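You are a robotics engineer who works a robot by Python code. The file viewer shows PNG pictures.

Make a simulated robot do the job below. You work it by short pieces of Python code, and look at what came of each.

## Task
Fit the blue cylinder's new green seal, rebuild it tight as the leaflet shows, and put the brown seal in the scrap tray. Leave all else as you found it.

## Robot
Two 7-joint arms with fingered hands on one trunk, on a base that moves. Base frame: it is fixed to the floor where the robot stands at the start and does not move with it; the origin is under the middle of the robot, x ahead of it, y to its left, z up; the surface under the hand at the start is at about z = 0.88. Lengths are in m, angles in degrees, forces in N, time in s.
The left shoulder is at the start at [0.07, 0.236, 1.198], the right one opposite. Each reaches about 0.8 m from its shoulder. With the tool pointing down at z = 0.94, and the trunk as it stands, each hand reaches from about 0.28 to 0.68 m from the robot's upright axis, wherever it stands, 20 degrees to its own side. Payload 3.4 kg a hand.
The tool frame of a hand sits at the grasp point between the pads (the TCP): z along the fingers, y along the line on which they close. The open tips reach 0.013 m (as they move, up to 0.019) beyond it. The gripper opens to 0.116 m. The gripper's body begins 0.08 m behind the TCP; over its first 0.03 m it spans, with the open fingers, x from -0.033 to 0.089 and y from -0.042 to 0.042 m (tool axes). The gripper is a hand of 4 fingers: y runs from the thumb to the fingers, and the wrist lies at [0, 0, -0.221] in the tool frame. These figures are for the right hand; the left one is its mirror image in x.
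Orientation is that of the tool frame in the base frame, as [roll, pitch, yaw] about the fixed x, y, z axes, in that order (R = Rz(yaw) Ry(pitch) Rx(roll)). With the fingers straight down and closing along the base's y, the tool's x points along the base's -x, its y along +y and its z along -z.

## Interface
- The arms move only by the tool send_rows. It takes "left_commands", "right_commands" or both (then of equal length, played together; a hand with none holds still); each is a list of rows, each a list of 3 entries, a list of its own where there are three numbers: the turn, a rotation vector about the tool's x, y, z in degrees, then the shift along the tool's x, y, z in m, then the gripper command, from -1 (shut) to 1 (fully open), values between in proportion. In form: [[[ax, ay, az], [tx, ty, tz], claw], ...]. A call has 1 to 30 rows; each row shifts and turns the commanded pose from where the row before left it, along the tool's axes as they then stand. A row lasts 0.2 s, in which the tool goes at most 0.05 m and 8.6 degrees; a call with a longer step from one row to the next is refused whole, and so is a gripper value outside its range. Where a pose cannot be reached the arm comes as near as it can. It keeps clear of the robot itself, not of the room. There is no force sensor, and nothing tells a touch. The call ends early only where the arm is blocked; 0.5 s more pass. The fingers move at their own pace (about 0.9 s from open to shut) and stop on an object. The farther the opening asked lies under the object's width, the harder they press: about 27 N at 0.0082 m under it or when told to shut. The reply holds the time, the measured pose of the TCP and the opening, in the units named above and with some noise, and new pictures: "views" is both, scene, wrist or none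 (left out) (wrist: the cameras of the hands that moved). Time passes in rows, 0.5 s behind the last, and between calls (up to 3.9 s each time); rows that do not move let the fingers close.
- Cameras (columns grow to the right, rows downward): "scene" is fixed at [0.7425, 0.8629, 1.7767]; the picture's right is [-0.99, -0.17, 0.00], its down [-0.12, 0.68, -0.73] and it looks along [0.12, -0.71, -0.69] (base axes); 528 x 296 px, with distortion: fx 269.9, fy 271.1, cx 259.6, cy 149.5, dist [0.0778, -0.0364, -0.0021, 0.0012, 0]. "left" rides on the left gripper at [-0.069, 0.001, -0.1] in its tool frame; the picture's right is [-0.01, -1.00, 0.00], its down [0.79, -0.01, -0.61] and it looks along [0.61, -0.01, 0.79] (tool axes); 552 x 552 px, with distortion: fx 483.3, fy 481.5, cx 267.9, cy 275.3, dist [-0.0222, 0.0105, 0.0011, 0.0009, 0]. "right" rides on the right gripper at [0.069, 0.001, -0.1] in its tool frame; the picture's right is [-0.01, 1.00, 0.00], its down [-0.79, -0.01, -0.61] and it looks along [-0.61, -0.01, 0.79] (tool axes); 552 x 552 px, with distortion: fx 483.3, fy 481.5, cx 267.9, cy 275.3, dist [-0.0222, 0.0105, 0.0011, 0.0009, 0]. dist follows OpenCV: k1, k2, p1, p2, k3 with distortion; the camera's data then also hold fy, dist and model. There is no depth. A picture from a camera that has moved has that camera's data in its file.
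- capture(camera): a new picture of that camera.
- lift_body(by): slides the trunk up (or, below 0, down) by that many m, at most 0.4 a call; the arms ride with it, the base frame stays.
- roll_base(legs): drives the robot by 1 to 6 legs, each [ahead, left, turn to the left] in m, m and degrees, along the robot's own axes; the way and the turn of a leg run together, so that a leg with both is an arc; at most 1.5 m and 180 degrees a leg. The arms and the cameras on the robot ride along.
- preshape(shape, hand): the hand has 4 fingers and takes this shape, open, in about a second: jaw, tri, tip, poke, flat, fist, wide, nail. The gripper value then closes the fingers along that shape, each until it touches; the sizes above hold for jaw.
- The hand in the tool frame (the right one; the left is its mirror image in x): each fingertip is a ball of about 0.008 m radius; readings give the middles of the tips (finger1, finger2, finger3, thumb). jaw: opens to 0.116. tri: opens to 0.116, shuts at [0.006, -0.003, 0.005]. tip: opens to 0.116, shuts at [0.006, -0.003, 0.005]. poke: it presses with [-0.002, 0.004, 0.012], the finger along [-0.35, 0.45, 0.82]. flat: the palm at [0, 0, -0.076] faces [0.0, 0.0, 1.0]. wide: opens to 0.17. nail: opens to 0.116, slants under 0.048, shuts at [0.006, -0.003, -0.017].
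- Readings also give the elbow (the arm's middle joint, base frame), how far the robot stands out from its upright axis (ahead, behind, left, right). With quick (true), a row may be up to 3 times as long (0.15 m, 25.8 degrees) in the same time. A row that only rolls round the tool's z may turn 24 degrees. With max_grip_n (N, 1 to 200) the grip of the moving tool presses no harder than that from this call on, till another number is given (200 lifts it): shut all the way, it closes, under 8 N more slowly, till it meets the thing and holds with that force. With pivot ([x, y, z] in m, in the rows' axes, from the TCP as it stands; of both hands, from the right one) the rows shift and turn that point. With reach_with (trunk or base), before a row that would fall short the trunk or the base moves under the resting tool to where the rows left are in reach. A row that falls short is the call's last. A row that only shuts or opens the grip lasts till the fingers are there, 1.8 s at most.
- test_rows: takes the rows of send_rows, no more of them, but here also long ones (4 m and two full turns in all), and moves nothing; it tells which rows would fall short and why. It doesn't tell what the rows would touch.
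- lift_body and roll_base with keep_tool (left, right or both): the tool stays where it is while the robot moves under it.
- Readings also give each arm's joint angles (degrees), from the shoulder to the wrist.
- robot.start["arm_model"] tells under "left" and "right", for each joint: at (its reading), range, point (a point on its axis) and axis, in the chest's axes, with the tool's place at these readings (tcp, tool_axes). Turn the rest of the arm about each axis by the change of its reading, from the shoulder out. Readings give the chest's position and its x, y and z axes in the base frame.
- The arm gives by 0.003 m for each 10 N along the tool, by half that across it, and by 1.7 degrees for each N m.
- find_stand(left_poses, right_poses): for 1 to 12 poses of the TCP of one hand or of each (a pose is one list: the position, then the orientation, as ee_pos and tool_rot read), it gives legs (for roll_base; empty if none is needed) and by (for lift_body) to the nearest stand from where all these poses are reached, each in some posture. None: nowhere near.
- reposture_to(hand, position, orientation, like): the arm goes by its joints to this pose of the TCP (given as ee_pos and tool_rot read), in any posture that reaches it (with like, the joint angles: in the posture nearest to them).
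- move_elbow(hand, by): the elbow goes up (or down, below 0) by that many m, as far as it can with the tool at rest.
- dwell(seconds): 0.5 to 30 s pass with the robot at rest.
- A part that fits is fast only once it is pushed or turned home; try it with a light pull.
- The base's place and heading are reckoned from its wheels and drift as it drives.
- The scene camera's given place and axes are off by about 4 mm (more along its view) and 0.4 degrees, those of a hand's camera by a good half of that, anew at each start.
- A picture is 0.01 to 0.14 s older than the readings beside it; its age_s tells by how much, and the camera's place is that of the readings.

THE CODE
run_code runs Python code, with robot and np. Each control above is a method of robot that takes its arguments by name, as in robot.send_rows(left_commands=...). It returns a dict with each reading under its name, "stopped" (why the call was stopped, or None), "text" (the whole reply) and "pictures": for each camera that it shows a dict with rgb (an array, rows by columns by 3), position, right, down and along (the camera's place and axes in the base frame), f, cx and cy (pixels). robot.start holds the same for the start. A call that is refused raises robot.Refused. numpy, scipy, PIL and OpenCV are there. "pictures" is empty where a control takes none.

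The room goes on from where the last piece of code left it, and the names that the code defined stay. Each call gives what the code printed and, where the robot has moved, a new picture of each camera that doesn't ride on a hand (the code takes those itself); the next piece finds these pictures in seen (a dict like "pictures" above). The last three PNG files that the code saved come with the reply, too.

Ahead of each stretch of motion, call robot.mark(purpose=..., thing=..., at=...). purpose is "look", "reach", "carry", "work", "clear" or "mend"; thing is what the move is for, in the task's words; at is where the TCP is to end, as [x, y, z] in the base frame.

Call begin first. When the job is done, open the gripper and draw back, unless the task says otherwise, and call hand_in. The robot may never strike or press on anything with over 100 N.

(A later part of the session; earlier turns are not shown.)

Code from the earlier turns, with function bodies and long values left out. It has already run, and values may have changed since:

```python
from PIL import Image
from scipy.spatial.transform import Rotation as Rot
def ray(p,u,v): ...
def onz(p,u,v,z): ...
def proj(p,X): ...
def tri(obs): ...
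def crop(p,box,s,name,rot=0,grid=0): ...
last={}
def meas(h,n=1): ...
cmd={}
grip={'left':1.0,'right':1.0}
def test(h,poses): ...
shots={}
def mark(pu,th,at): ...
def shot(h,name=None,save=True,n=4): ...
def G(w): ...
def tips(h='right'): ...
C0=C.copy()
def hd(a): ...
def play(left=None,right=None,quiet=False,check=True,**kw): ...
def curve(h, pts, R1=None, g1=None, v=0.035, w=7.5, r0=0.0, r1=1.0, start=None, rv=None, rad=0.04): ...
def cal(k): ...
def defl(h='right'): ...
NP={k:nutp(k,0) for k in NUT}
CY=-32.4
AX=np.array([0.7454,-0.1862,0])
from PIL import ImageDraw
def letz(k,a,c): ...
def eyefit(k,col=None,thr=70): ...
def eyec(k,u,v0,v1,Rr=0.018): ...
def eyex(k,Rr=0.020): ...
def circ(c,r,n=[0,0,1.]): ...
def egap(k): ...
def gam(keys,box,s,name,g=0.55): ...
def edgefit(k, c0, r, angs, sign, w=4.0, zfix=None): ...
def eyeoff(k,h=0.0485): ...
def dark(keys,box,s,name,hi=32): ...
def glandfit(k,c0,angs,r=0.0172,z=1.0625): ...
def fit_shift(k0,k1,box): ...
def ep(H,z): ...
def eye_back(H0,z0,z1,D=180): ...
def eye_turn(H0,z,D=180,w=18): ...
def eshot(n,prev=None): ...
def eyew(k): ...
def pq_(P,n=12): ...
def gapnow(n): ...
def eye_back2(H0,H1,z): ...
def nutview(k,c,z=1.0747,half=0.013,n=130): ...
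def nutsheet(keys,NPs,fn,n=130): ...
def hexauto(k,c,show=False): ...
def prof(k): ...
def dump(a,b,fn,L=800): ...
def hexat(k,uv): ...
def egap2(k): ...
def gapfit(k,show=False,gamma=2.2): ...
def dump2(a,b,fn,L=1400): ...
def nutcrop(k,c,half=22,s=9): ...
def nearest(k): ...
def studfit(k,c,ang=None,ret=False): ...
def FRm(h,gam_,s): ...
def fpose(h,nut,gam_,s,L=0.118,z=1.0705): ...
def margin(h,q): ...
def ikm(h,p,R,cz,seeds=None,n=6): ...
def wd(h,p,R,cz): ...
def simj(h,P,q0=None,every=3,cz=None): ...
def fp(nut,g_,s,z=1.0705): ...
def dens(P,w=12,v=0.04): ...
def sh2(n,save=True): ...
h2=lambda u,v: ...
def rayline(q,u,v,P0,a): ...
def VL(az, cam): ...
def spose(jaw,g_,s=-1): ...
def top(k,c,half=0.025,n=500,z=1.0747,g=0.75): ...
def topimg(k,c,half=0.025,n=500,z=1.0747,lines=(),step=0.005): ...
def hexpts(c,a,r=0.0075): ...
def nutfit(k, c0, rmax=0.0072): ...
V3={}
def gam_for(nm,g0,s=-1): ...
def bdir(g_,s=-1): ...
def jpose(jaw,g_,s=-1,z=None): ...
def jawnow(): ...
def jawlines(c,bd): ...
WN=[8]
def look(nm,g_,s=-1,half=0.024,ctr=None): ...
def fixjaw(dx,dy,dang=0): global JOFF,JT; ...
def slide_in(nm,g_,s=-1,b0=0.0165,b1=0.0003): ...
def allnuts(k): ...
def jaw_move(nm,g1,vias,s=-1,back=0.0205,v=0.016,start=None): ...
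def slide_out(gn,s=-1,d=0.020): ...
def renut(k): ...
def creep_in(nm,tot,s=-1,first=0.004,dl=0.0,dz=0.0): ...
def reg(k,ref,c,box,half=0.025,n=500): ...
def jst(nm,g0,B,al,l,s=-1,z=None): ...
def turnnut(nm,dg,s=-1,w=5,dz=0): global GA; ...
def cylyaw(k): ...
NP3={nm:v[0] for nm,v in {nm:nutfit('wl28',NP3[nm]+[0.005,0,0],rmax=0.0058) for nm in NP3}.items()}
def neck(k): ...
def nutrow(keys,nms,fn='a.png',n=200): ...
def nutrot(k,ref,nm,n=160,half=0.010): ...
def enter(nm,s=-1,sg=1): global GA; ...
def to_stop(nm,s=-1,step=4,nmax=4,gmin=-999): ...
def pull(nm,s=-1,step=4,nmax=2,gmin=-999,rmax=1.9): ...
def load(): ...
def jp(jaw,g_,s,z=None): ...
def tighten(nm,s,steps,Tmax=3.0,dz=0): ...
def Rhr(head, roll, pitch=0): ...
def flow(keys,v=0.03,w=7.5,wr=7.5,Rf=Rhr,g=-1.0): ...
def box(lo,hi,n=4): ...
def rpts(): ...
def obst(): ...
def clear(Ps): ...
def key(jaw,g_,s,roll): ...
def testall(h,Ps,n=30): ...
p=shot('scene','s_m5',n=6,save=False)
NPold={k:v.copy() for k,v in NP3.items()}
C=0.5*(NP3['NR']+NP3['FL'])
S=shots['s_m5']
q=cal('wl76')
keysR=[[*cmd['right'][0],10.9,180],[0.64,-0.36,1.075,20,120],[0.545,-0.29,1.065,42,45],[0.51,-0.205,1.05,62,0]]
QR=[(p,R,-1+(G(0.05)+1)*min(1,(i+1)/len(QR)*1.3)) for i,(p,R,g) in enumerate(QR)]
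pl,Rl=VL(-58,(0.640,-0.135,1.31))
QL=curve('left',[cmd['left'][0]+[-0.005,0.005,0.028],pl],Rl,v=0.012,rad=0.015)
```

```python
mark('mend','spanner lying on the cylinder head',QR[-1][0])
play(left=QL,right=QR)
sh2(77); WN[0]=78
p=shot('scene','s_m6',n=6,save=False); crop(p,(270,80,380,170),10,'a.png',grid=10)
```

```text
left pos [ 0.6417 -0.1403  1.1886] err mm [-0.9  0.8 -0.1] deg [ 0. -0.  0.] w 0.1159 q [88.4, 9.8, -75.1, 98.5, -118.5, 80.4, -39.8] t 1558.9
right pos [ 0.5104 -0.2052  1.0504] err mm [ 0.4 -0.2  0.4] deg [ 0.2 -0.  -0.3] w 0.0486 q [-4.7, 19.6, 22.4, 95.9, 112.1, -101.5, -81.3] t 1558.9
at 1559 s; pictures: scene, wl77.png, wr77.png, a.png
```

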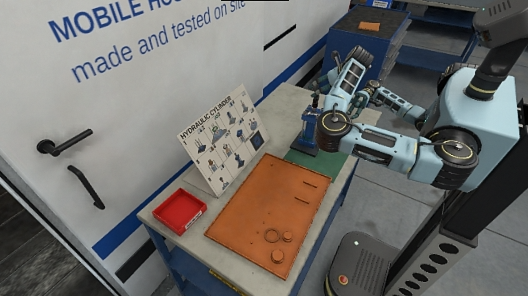

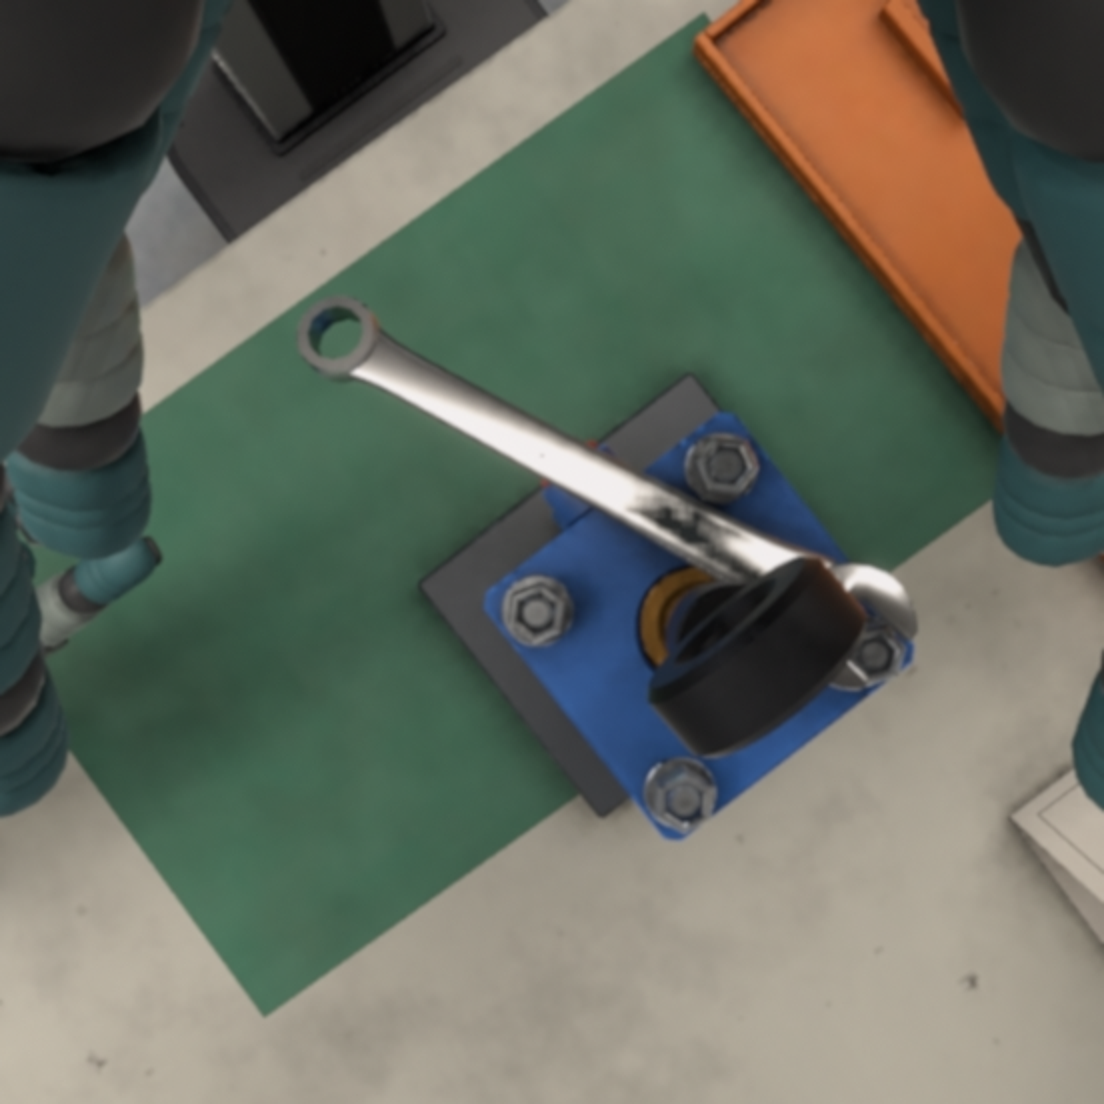

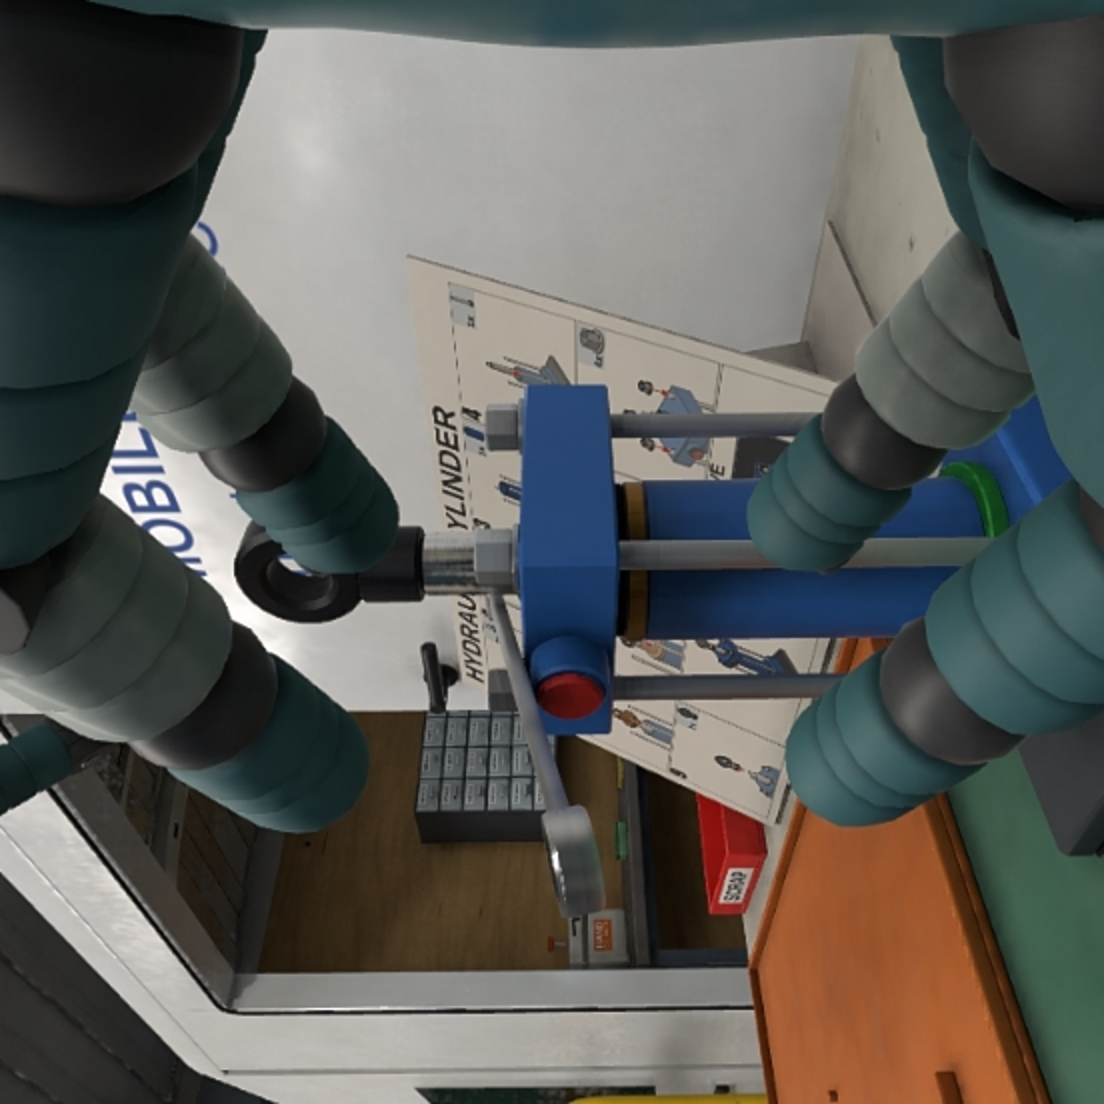

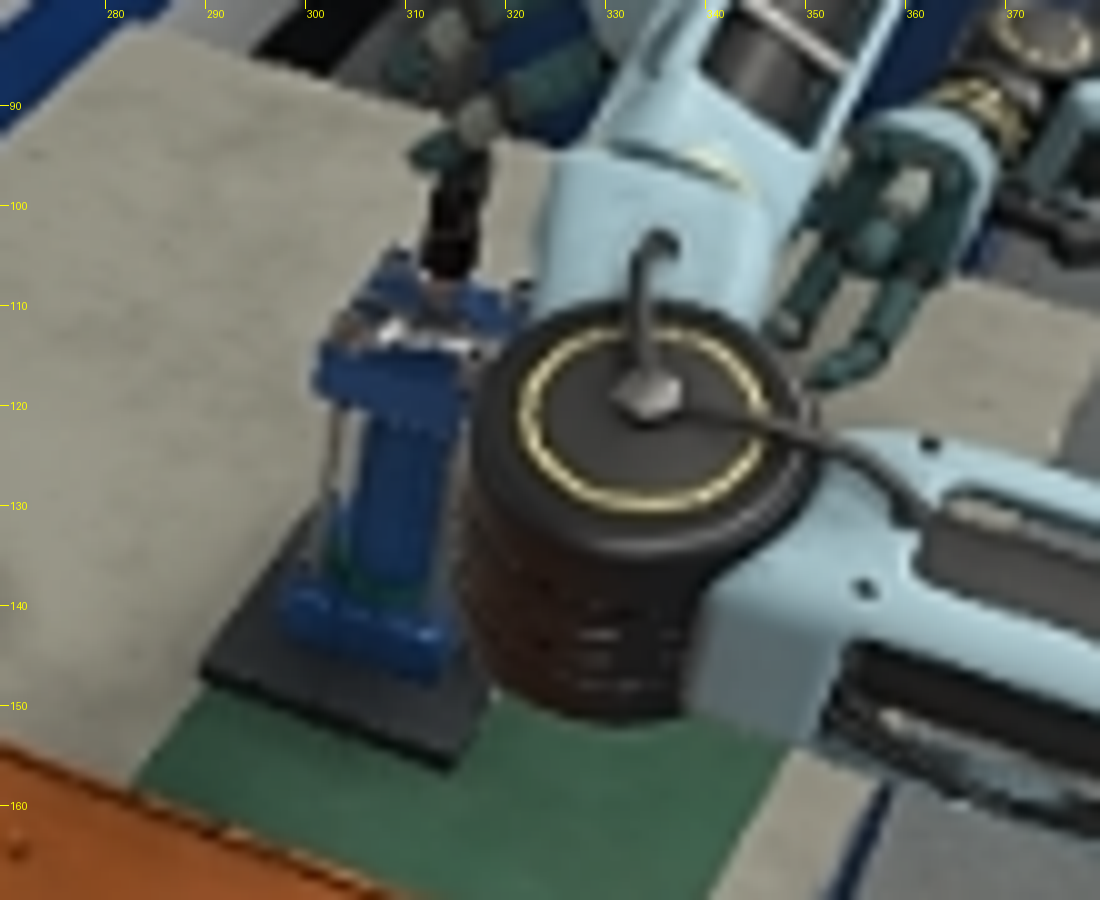

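```python
L=cal('wl77'); Rr=cal('wr77')
crop(shots['wl77'],(135,135,215,215),11,'a.png',grid=5); crop(shots['wr77'],(230,280,330,470),6,'b.png',grid=10)
print('ring',tri([(L,*h2(339,337)),(Rr,*h2(574,861))]))
print('NR top',tri([(L,*h2(537,611)),(Rr,*h2(475,557))]),'FR top',tri([(L,*h2(685,797)),(Rr,*h2(486,427))]))
for n in NP3: print(n,nutfit('wl77',NP3[n],0.0058))
print(tri([(L,*h2(877,655)),(cal('wl76'),*h2(804,254))]))
```

```text
ring (array([ 0.55606693, -0.12099074,  1.05049609]), [array([0.2, 1.1]), array([-0.3,  1.4])])
NR top (array([ 0.63964848, -0.15188667,  1.07564901]), [array([ 0.2, -1.4]), array([-0.1, -1.3])]) FR top (array([ 0.69438443, -0.17088475,  1.07576339]), [array([ 0.4, -1.5]), array([-0.3, -1.1])])
NR (array([ 0.63989362, -0.15290132,  0.        ]), np.float64(55.20449317321727), np.float64(0.2984051766362116))
NL (array([ 0.65877605, -0.09760678,  0.        ]), np.float64(22.84228968007079), np.float64(0.17435477268469823))
FL (array([ 0.71500649, -0.11732025,  0.        ]), np.float64(44.65804131208786), np.float64(0.25292298786733547))
FR (array([ 0.69518991, -0.17203817,  0.        ]), np.float64(0.9287194986641083), np.float64(0.21387183771282706))
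(array([ 0.71350523, -0.11791712,  1.08097507]), [array([-0.5,  0.1]), array([ 0.5, -0.1])])
at 1559 s; pictures: a.png, b.png
```

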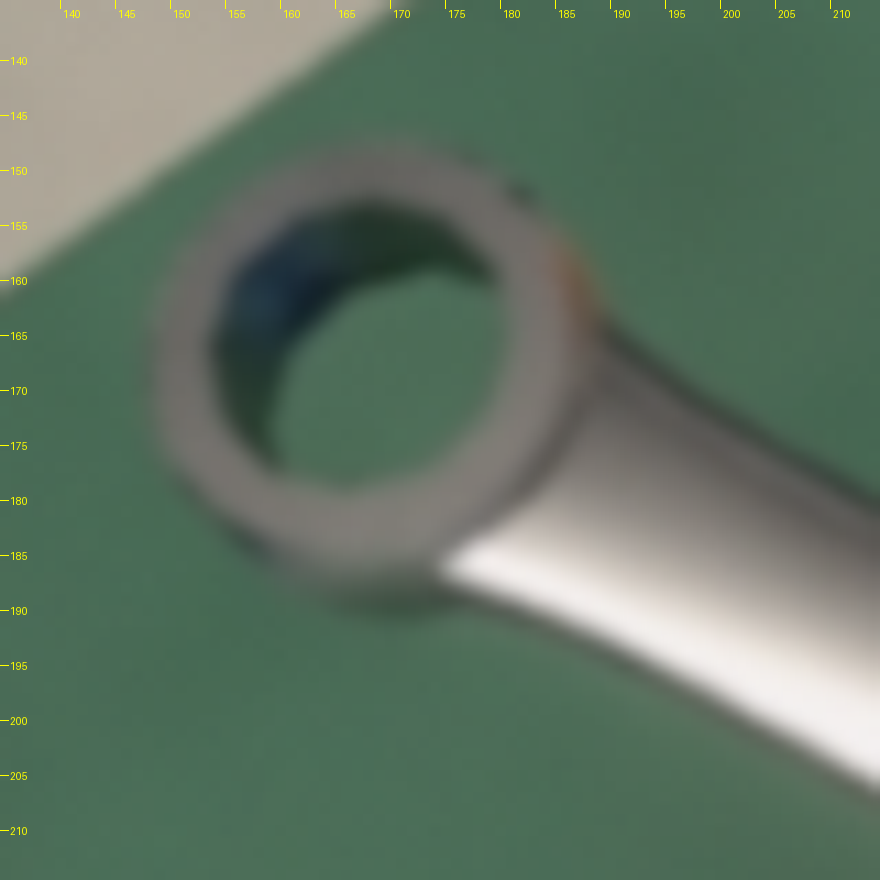

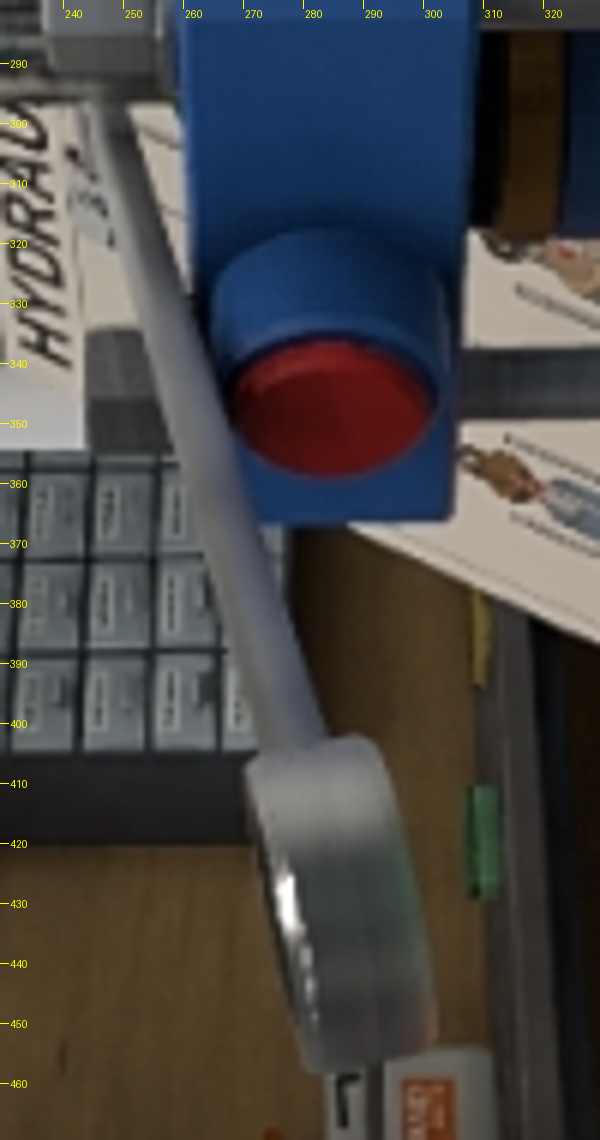

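```python
def plane(c,a,b):
    o,d1=ray(c,*a); _,d2=ray(c,*b); n=np.cross(d1,d2); return o,n/np.linalg.norm(n)
o1,n1=plane(L,h2(400,368),h2(740,556)); o2,n2=plane(Rr,(247.3,298),(277.5,399))
d=np.cross(n1,n2); d/=np.linalg.norm(d); d*=-np.sign(d[0]); print('dir',d,np.degrees(np.arctan2(d[1],d[0]))%360,np.degrees(np.arcsin(d[2])))
def circ(c,n,r,h=0):
    a=np.cross(n,[0,1,0]); a/=np.linalg.norm(a); b=np.cross(n,a); return np.array([c+h*n+r*(np.cos(t)*a+np.sin(t)*b) for t in np.linspace(0,2*np.pi,49)])
def ringov(c,n,keys,fn,sc=8,hw=45,extra=()):
    ims=[]
    for k in keys:
        q=cal(k); u,v=proj(q,c)[0]; x0,y0=int(u-hw),int(v-hw); im=Image.fromarray((255*(shots[k]['rgb']/255.)**0.7).astype(np.uint8)).crop((x0,y0,x0+2*hw,y0+2*hw)).resize((2*hw*sc,2*hw*sc),Image.BICUBIC); dr=ImageDraw.Draw(im)
        for pts,col in [(circ(c,n,0.0108,0.0039),'red'),(circ(c,n,0.0108,-0.0039),'cyan'),(circ(c,n,0.0073,0.0039),'red')]+list(extra):
            dr.line([tuple((x-[x0,y0]+0.5)*sc) for x in proj(q,pts)],fill=col)
        ims.append(np.array(im))
    Image.fromarray(np.hstack(ims)).save(fn)
zz=np.cross(d,[0,0,1]); zz/=np.linalg.norm(zz); nn=np.cross(zz,d)
RC=tri([(L,169.0,168.0),(Rr,286.3,430.3)])[0]; print(RC,nn)
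ringov(RC,nn,['wl77','wr77'],'a.png',extra=[(np.array([RC,RC-0.1*d]),'yellow')])
tips('right')
```

```text
dir [-0.98193424 -0.04378745 -0.18408642] 182.5533022148396 -10.607873526129822
[ 0.55597663 -0.12099181  1.0506915 ] [-0.18390366 -0.00820083  0.98291006]
[[0.0194, 0.032, 0.0042], [-0.0192, 0.0321, 0.0048], [-0.0189, -0.032, 0.0047], [0.0182, -0.0328, 0.0055]]
at 1559 s; pictures: a.png
```

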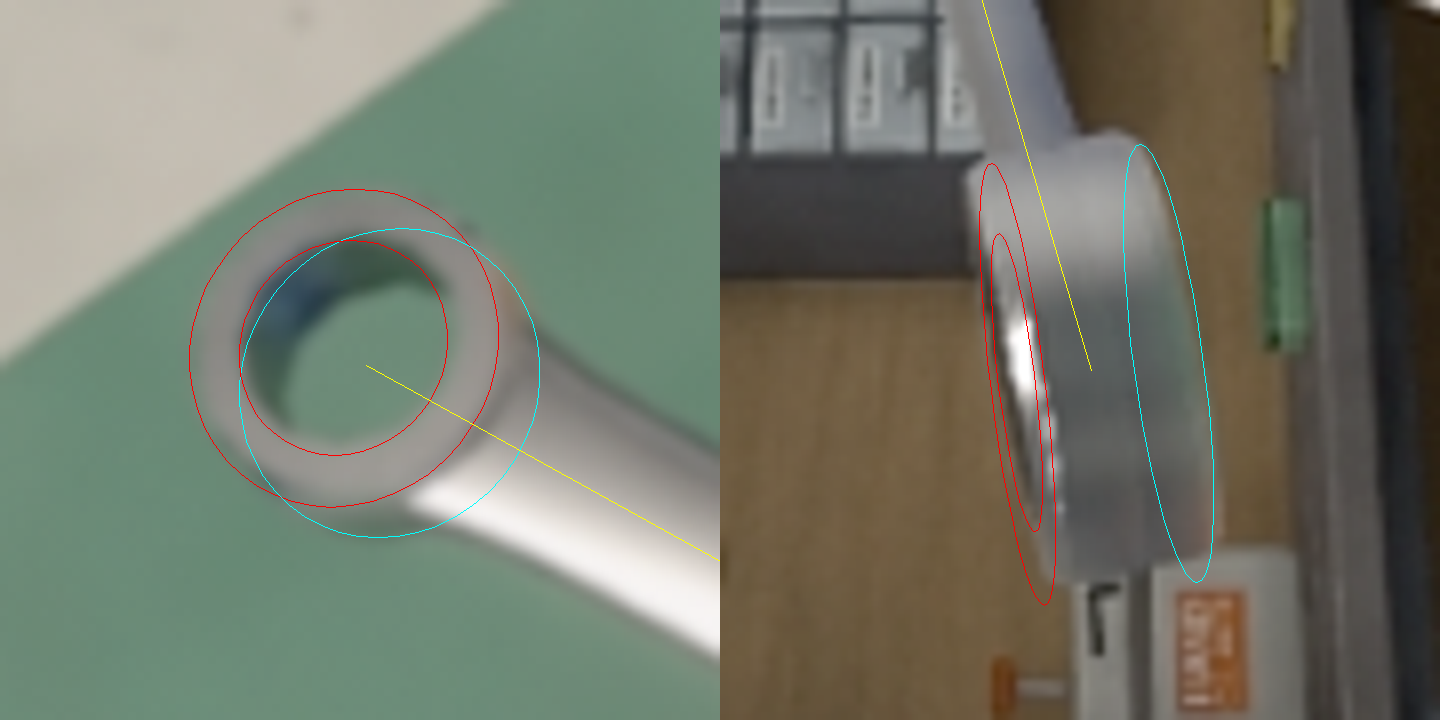

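```python
Rg=np.stack([d,nn,np.cross(d,nn)],1)@Rot.from_euler('y',-2,degrees=True).as_matrix()
pg=RC-Rg@np.array([0.0188,0,0.003]); print(pg,np.degrees(np.arctan2(Rg[1,0],Rg[0,0]))%360)
Q=curve('right',[pg+Rg@np.array([0.022,0,-0.032]),pg],Rg,g1=G(0.032),v=0.018,w=6,r1=0.8,rad=0.02)
test('right',Q); simj('right',Q,every=3)
mark('reach','spanner',pg); play(right=Q)
sh2(78,save=False); WN[0]=79; tips('right')
tp=[cmd['right'][0]+cmd['right'][1]@np.array(t) for t in last['right_fingertips']]
ringov(RC,nn,['wl78','wr78'],'a.png',sc=4,hw=95,extra=[(np.array([RC,RC-0.1*d]),'yellow'),(np.array([tp[0],tp[3]]),'lime'),(np.array([tp[1],tp[2]]),'lime')])
```

```text
[ 0.57448574 -0.12382435  1.05413094] 180.5185570301098
every row is in reach
right fingertips at the last pose, as now bent (base frame): [[0.55, -0.119, 1.083], [0.587, -0.119, 1.09], [0.599, -0.118, 1.027], [0.563, -0.119, 1.019]]
0 [ 0.513 -0.202  1.05 ] [-2, 20, 21, 93, 112, -103, -82] elbow [ 0.18 -0.2   1.03] wrist [ 0.41 -0.4   1.05] 0.0 0.0
3 [ 0.539 -0.172  1.05 ] [10, 22, 8, 82, 112, -109, -90] elbow [ 0.24 -0.22  1.04] wrist [ 0.49 -0.39  1.05] 0.0 0.0
6 [ 0.566 -0.136  1.053] [23, 21, -6, 70, 113, -113, -98] elbow [ 0.29 -0.23  1.06] wrist [ 0.57 -0.36  1.05] 0.0 0.0
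8 [ 0.574 -0.124  1.054] [24, 20, -7, 71, 113, -112, -97] elbow [ 0.3  -0.23  1.06] wrist [ 0.58 -0.35  1.05] 0.0 0.0
right pos [ 0.5746 -0.1223  1.0536] err mm [ 0.1  1.5 -0.5] deg [ 0.1 -0.2 -0.1] w 0.0326 q [24.9, 28.6, -19.4, 72.6, 123.8, -103.6, -100.5] t 1561.1
[[0.0188, 0.0236, 0.0044], [-0.0187, 0.024, 0.0051], [-0.0188, -0.0246, 0.0053], [0.0179, -0.0239, 0.0038]]
at 1561 s; pictures: scene, a.png
```

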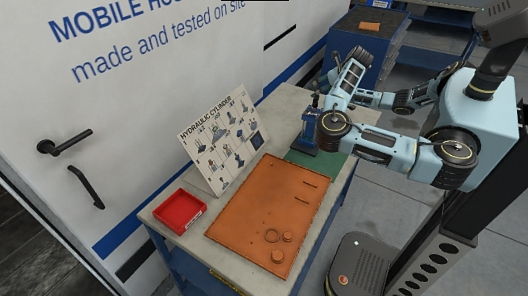

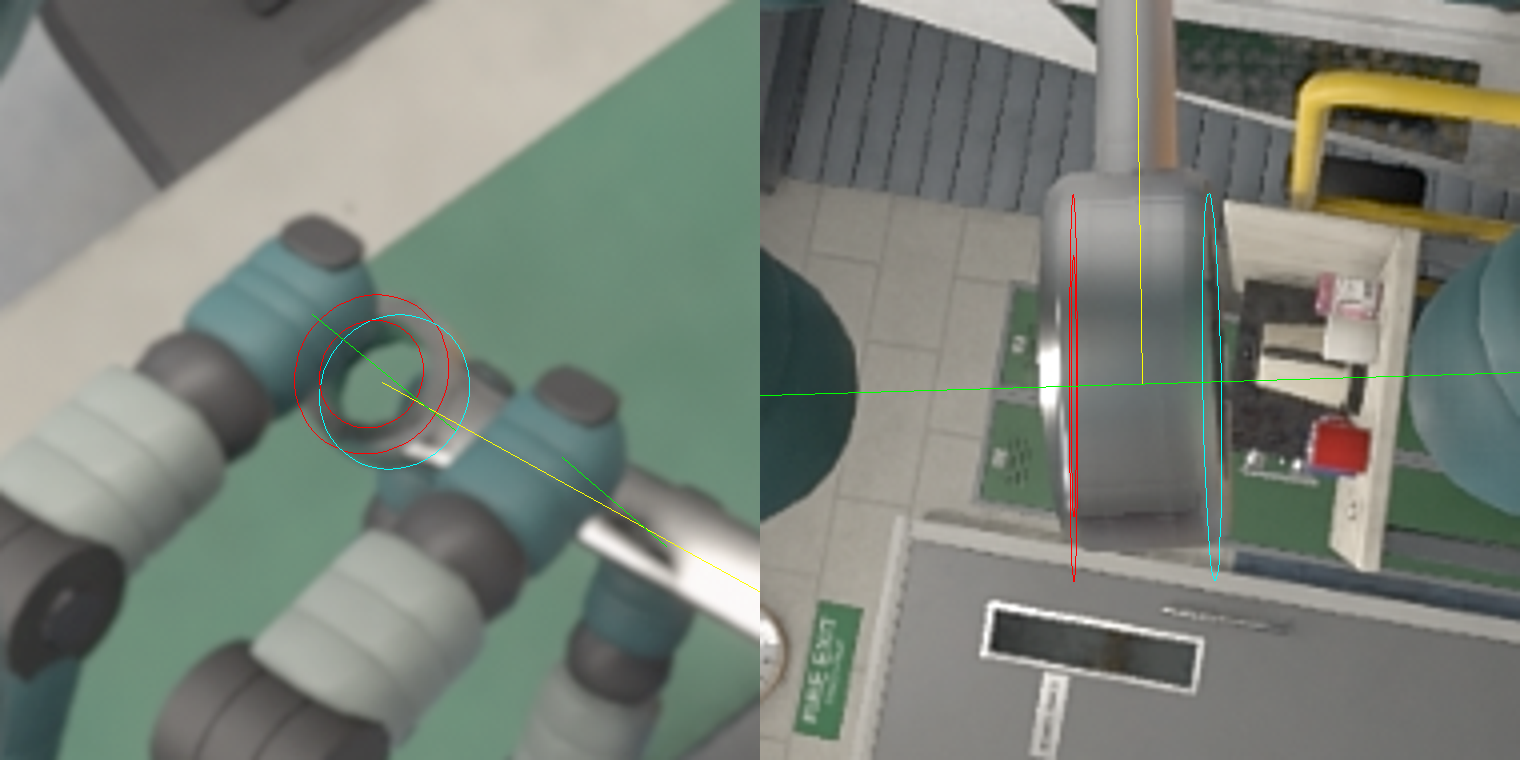

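```python
p1=cmd['right'][0]+cmd['right'][1]@np.array([-0.0012,0.0002,0.0006]); R=cmd['right'][1]
play(right=[(p1,R,G(0.022)),(p1,R,G(0.014)),(p1,R,G(0.007)),(p1,R,-1.0),(p1,R,-1.0),(p1,R,-1.0)],max_grip_n=200); defl(); tips('right')
sh2(79); WN[0]=80
```

```text
right pos [ 0.5769 -0.1228  1.0546] err mm [1.3 0.4 0. ] deg [ 0.   0.  -0.2] w 0.0085 q [25.0, 28.5, -19.4, 72.5, 123.7, -103.6, -100.4] t 1563.2
  tool-frame err mm [-1.3 -0.2  0.4] deg [ 0.  -0.2 -0. ] tips y [3.9, 6.3, -8.2, -6.2] z [1.3, 2.4, 2.8, 1.4]
[[0.0182, 0.0039, 0.0013], [-0.0192, 0.0063, 0.0024], [-0.0184, -0.0082, 0.0028], [0.0179, -0.0062, 0.0014]]
at 1563 s; pictures: scene, wl79.png, wr79.png
```

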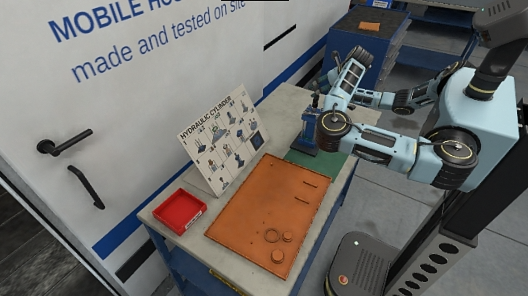

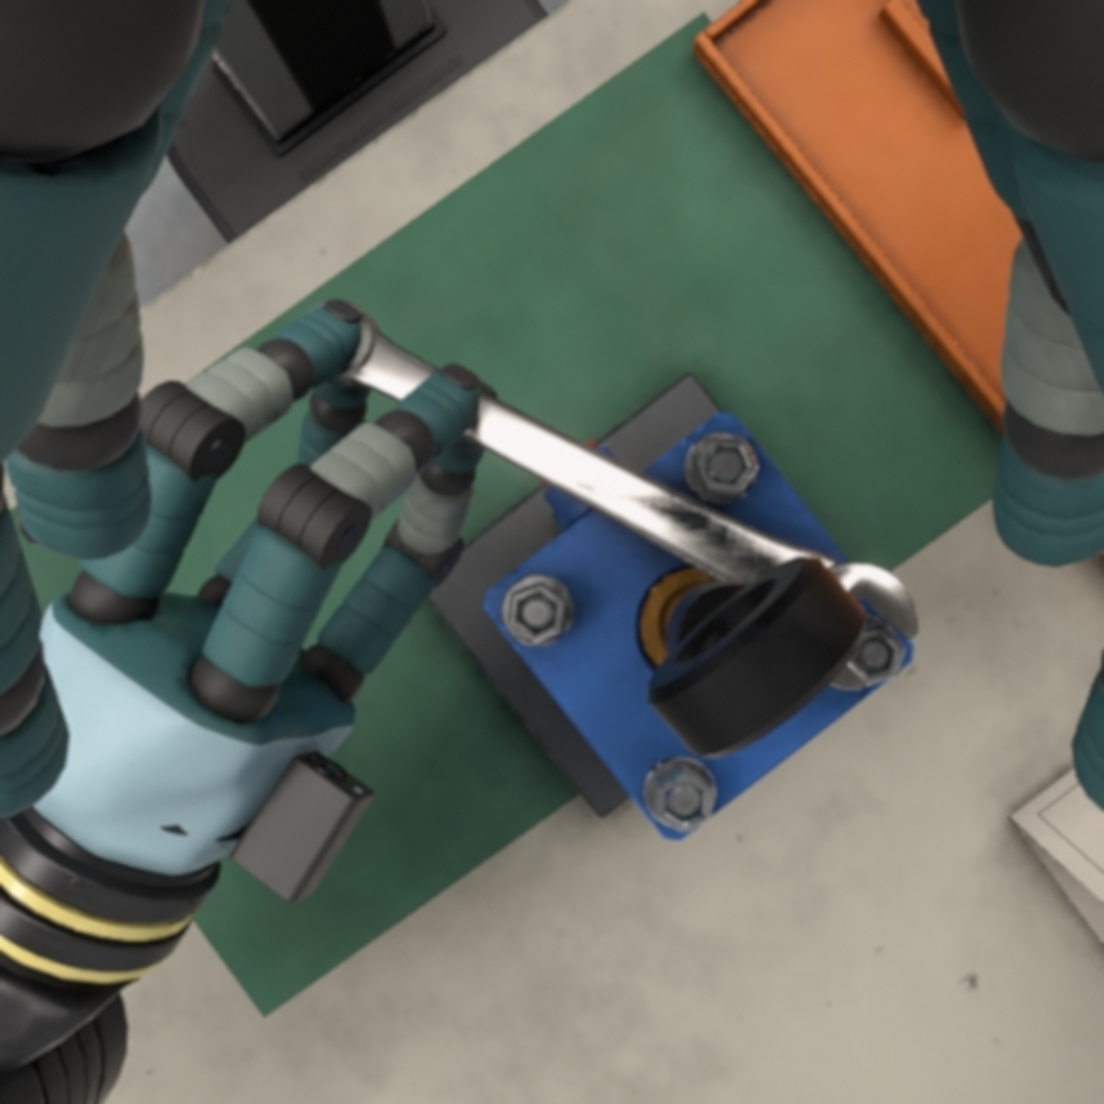

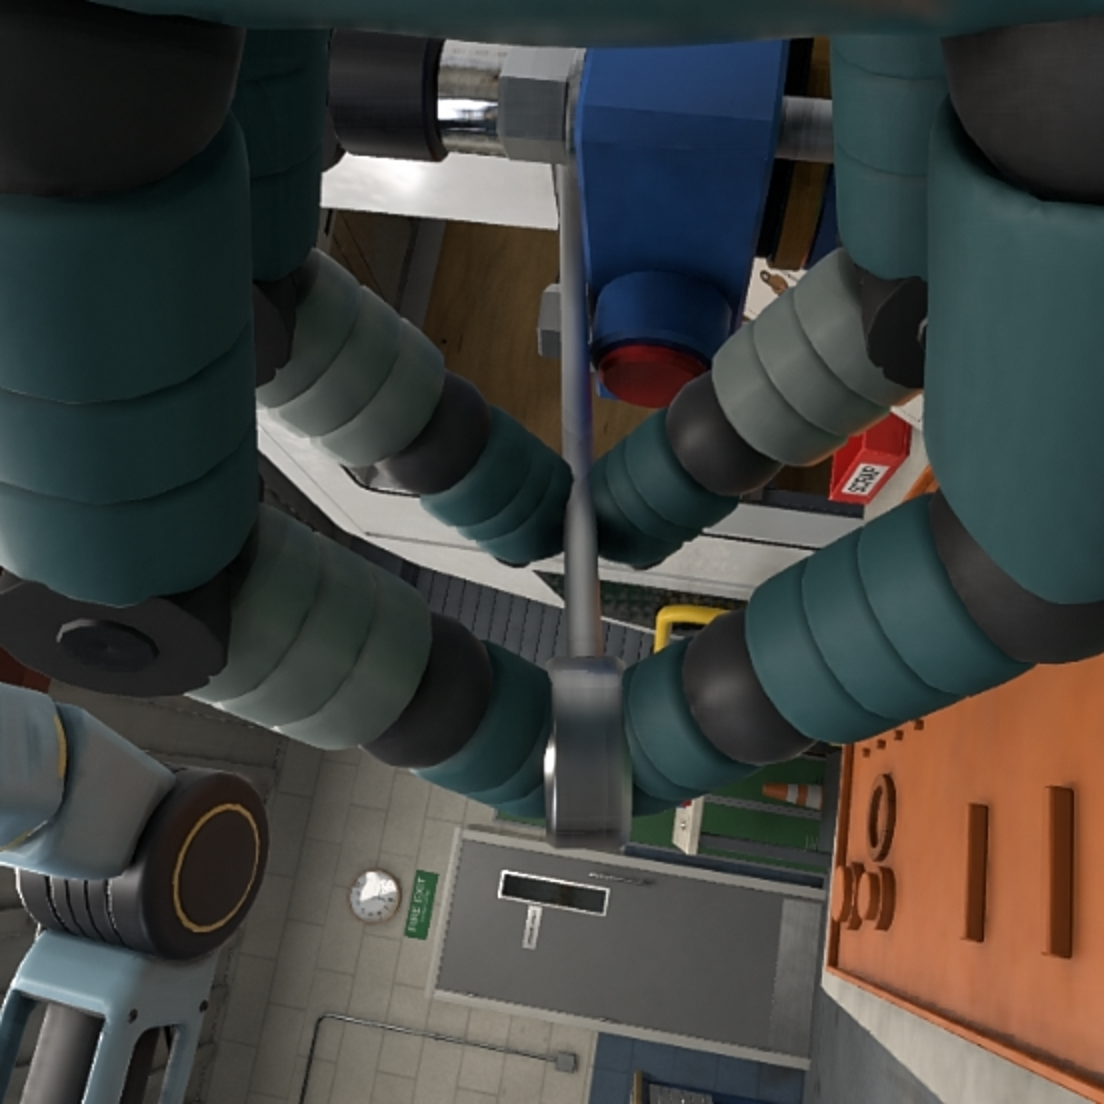

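```python
for n in NP3: NP3[n]=nutfit('wl77',NP3[n]+np.array([0.0015,-0.002,0]),0.0058)[0]
C=np.mean(list(NP3.values()),0); print(C,NP3)
JT=np.array([-0.131,-0.0005,0.0075]); JOFF=-13.0; V3.update(FL=43.5,FR=0.8,NR=55.0,NL=25)
j0=jawnow(); print(j0); G0=gam_for('FL',116); print(G0)
R0=cmd['right'][1]; Rlev=FRm('right',179,-1)
Q=[(p-R@JT,R,-1.0) for p,R,g in curve('right',[j0+[0,0.002,0.003]],Rlev,v=0.01,w=4,start=(j0,R0,-1.0))]
j1=j0+[0,0.002,0.003]; je=NP3['FL']+0.023*bdir(G0+10); 
Q2=[(p-R@JT,R,-1.0) for p,R,g in curve('right',[np.r_[j1[:2]+[0,0.012],1.087],np.r_[je[:2],1.0865]],FRm('right',G0+13,-1),v=0.01,w=7,start=(j1,Rlev,-1.0),rad=0.006)]
Q3=[jpose(je,G0+11,-1,1.082),jpose(je,G0+10,-1,1.077),jpose(je,G0+10,-1,1.0745)]
QR=Q+Q2+Q3; print(len(Q),len(Q2))
pl,Rl=VL(-58,(C[0]-0.004,C[1]+0.0015,1.28)); QL=curve('left',[pl+[0,0,0.026],pl],Rl,v=0.012,rad=0.015); QL=[(*cmd['left'],grip['left'])]*(len(QR)-len(QL))+QL
test('right',QR)
mark('carry','spanner to nut FL',QR[-1][0]); play(right=Q,quiet=True); defl()
assert np.linalg.norm(meas('right')[0]-cmd['right'][0])<0.004
play(right=Q2+Q3,left=QL[len(Q):]); GA=G0+10
look('FL',GA); allnuts('wl%d'%(WN[0]-1))
```

```text
[ 0.6772929  -0.13520039  0.        ] {'NR': array([ 0.63993286, -0.15289965,  0.        ]), 'NL': array([ 0.6589113 , -0.09767666,  0.        ]), 'FL': array([ 0.71481498, -0.1175585 ,  0.        ]), 'FR': array([ 0.69551248, -0.17266674,  0.        ])}
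[ 0.70439603 -0.11454644  1.07820951]
116.5
5 10
every row is in reach
right fingertips at the last pose, as now bent (base frame): [[0.611, 0.02, 1.08], [0.635, -0.01, 1.082], [0.635, -0.009, 1.068], [0.612, 0.02, 1.07]]
  tool-frame err mm [ 0.5 -0.2  0.3] deg [ 0.1 -0.1  0.1] tips y [3.9, 6.3, -8.2, -6.2] z [1.3, 2.4, 2.8, 1.4]
left pos [ 0.6766 -0.1393  1.1604] err mm [0.7 0.5 1.7] deg [ 0. -0.  0.] w 0.1159 q [85.4, 11.8, -77.1, 94.8, -120.1, 75.3, -44.5] t 1567.8
right pos [0.6217 0.0042 1.0763] err mm [ 0.  -0.2  1.3] deg [ 0.1  0.1 -0. ] w 0.0077 q [-11.3, 26.1, -24.9, 125.5, 80.1, -25.3, -59.2] t 1567.8
80 FL gam 126.5 nut [ 0.7138 -0.1172] ang 46.4 (0.36) jaw cmd [ 0.7056 -0.0965  1.0745] arm [-0.1  1.3 -0.1] [-0.  -0.   0.1] tips z [1.3, 2.4, 2.0, 1.2]
    NR 55.1 (-1.2,+0.0) NL 25.8 (-0.1,+0.2) FL 46.4 (-1.0,+0.4) FR 0.3 (-1.4,+0.6)
    mat corner px [ 0.46 11.73]
at 1568 s; pictures: scene, a.png
```

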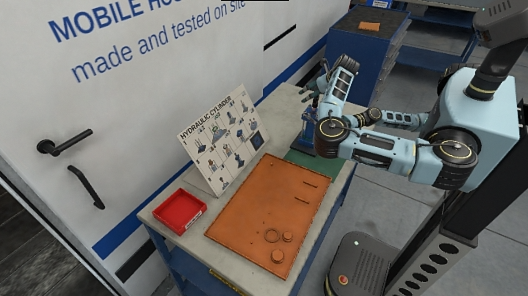

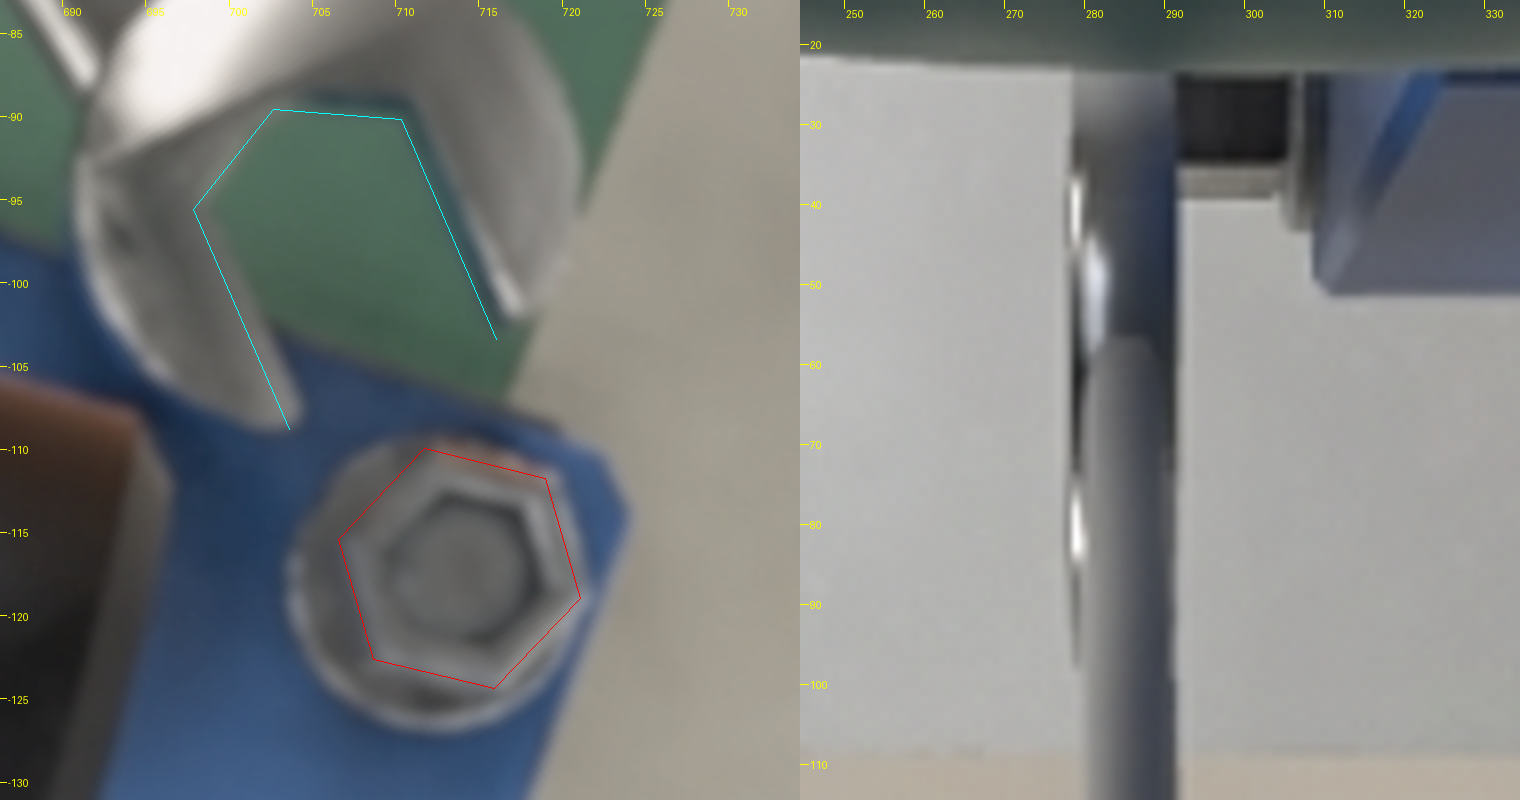

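```python
o=allnuts('wl80')
for n in NP3: NP3[n]=o[n][0]
V3.update(FL=46.0,FR=0.6,NR=55.1,NL=25.8)
fixjaw(0.75,1.0,0.8); JT=JT+cmd['right'][1].T@np.array([0,0,0.0003])
G0=gam_for('FL',117); print(G0,JT,cylyaw('wl80'))
mark('reach','nut FL',jst('FL',G0,0.9,-1,0)[0])
play(right=[jst('FL',G0,20,10,-0.4,z=1.0728),jst('FL',G0,17,10,-0.4),jst('FL',G0,14.2,10,-0.4)],quiet=True); GA=G0+10
look('FL',GA,half=0.017,ctr=NP3['FL']+0.006*hd(110))
```

```text
NR 55.1 (-1.2,+0.0) NL 25.8 (-0.1,+0.2) FL 46.4 (-1.0,+0.4) FR 0.3 (-1.4,+0.6)
    mat corner px [ 0.46 11.73]
118.2 [-0.13064226 -0.0002      0.00869772] -19.627889467662698
81 FL gam 128.2 nut [ 0.7137 -0.1175] ang 46.4 (0.32) jaw cmd [ 0.7072 -0.1046  1.0717] arm [1.6 2.3 0.9] [-0.1 -0.   0.3] tips z [1.3, 2.4, 2.0, 1.2]
at 1569 s; pictures: scene, a.png
```

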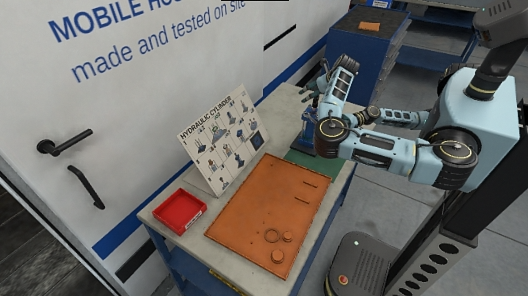

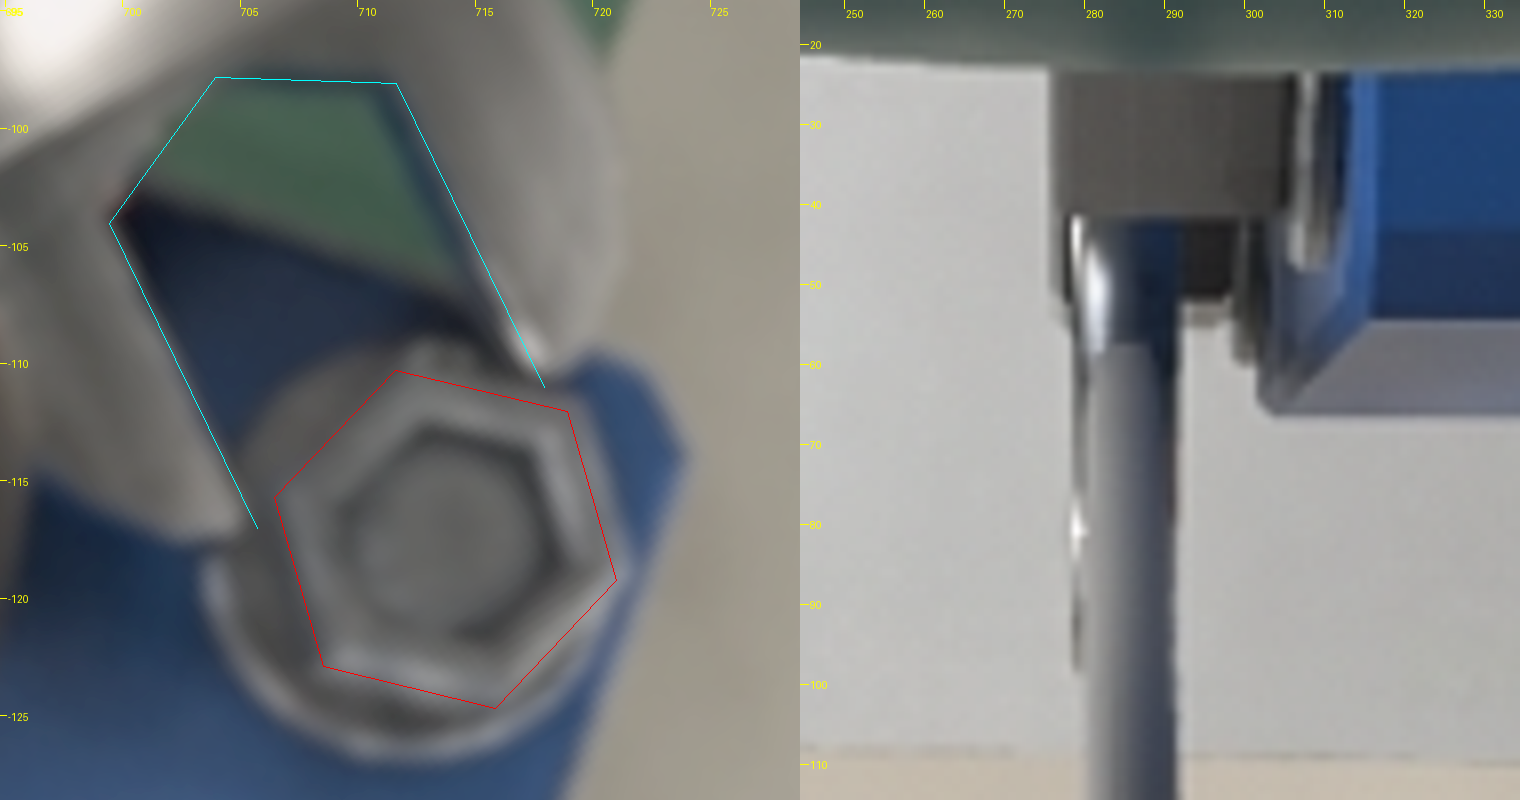

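```python
fixjaw(-0.4,0.25)
ok=enter('FL',-1,1); print(ok)
```

```text
mid [0.8 0.3 1.1]
82 FL gam 117.2 nut [ 0.7134 -0.1182] ang 44.9 (0.35) jaw cmd [ 0.7136 -0.1163  1.0717] arm [ 1.9  1.4 -0.4] [0.2 0.2 0.2] tips z [1.3, 2.4, 2.0, 1.2]
True
at 1573 s; pictures: scene, a.png
```

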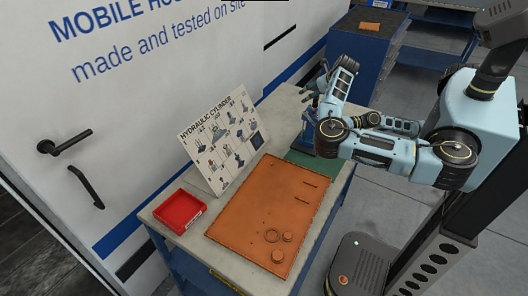

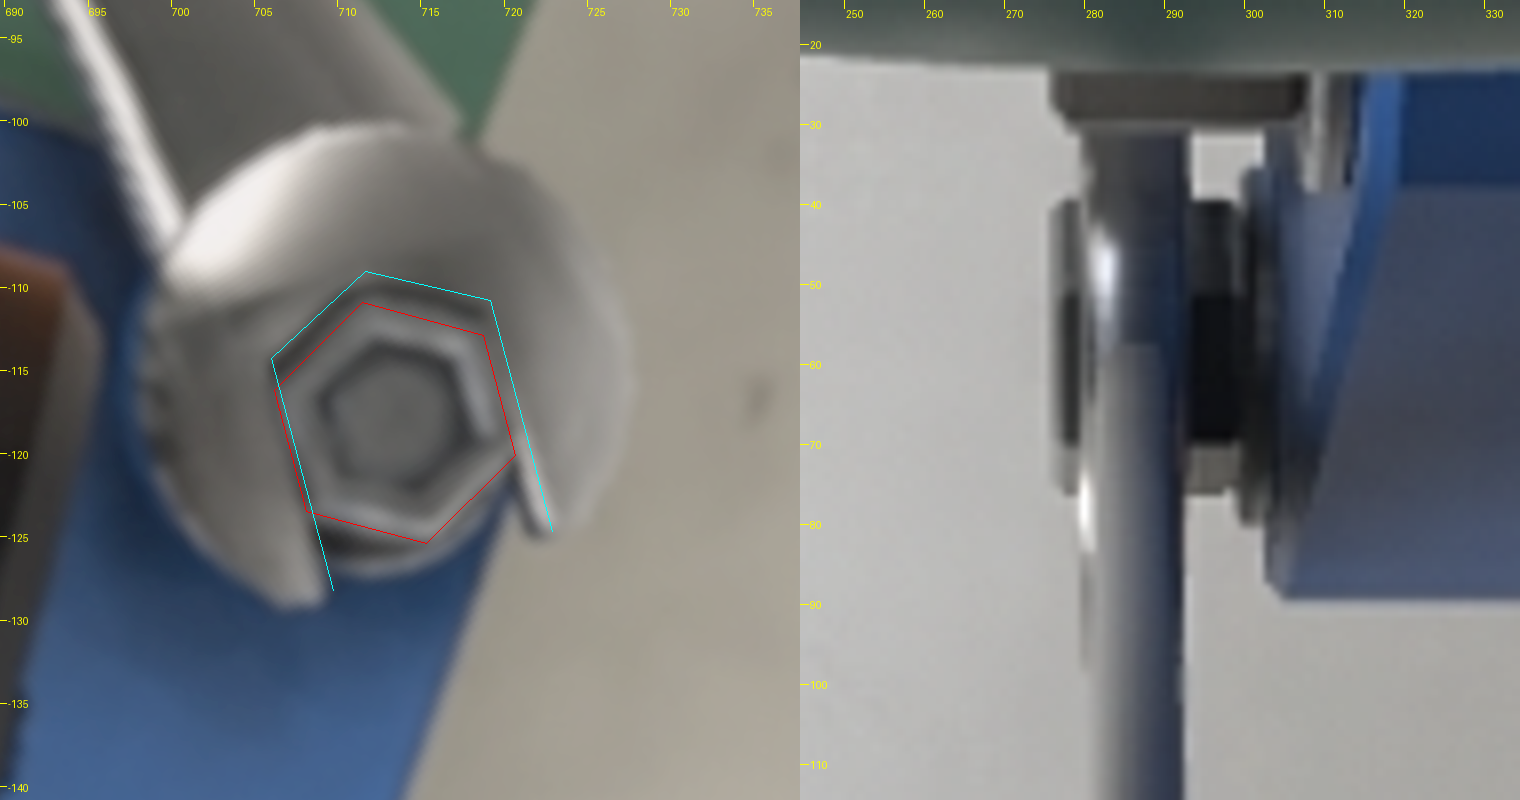

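```python
mark('work','nut FL',jpose(jawnow(),GA-40)[0])
tighten('FL',-1,[11,10,9],Tmax=4.0); defl()
```

```text
83 FL gam 106.2 nut [ 0.7139 -0.1175] ang 42.3 (0.40) jaw cmd [ 0.7136 -0.1163  1.0717] arm [ 0.7  1.2 -6.9] [0.  1.  0.1] tips z [1.3, 2.4, 2.0, 1.2]
    NR 56.3 (+0.5,-0.0) NL 26.8 (+0.6,-0.1) FL 42.3 (+0.1,-0.3) FR 1.9 (+0.3,-0.2)
   yaw -19.75 (+0.13) T 3.11 (z -5.9 r 0.94) moved 1.0  nut turned -2.6 [-18.6, 0.6, -24.7, 122.6, 40.6, -22.2, -45.8]
84 FL gam 96.2 nut [ 0.7147 -0.1178] ang 30.1 (0.42) jaw cmd [ 0.7136 -0.1163  1.0717] arm [-0.8  1.6 -6.5] [0.1 1.1 0.3] tips z [1.3, 2.4, 2.0, 0.8]
    NR 55.0 (+1.1,-0.1) NL 26.8 (+1.0,-0.2) FL 30.1 (+0.8,-0.6) FR 59.5 (+1.1,-0.0)
   yaw -19.67 (+0.08) T 3.24 (z -6.0 r 1.10) moved 0.6  nut turned -12.2 [-17.9, -5.7, -30.0, 118.3, 2.6, -15.6, -16.0]
85 FL gam 87.2 nut [ 0.7197 -0.1182] ang 23.0 (0.34) jaw cmd [ 0.7136 -0.1163  1.0717] arm [ 0.7  0.5 -4.5] [0.  1.6 0.2] tips z [1.3, 2.4, 2.0, 0.8]
    NR 50.7 (+4.4,+4.2) NL 24.8 (+7.3,+2.5) FL 23.0 (+5.9,-1.0) FR 58.1 (+2.9,+0.6)
   yaw -23.15 (-3.48) T 2.82 (z -4.3 r 1.60) moved 4.5  nut turned -7.1 [-11.2, -4.9, -37.3, 111.9, -52.7, -20.6, 40.0]
  tool-frame err mm [ 0.7  0.5 -4.5] deg [0.  1.6 0.2] tips y [3.9, 6.3, -6.7, -5.3] z [1.3, 2.4, 2.0, 0.8]
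at 1577 s; pictures: scene, a.png
```

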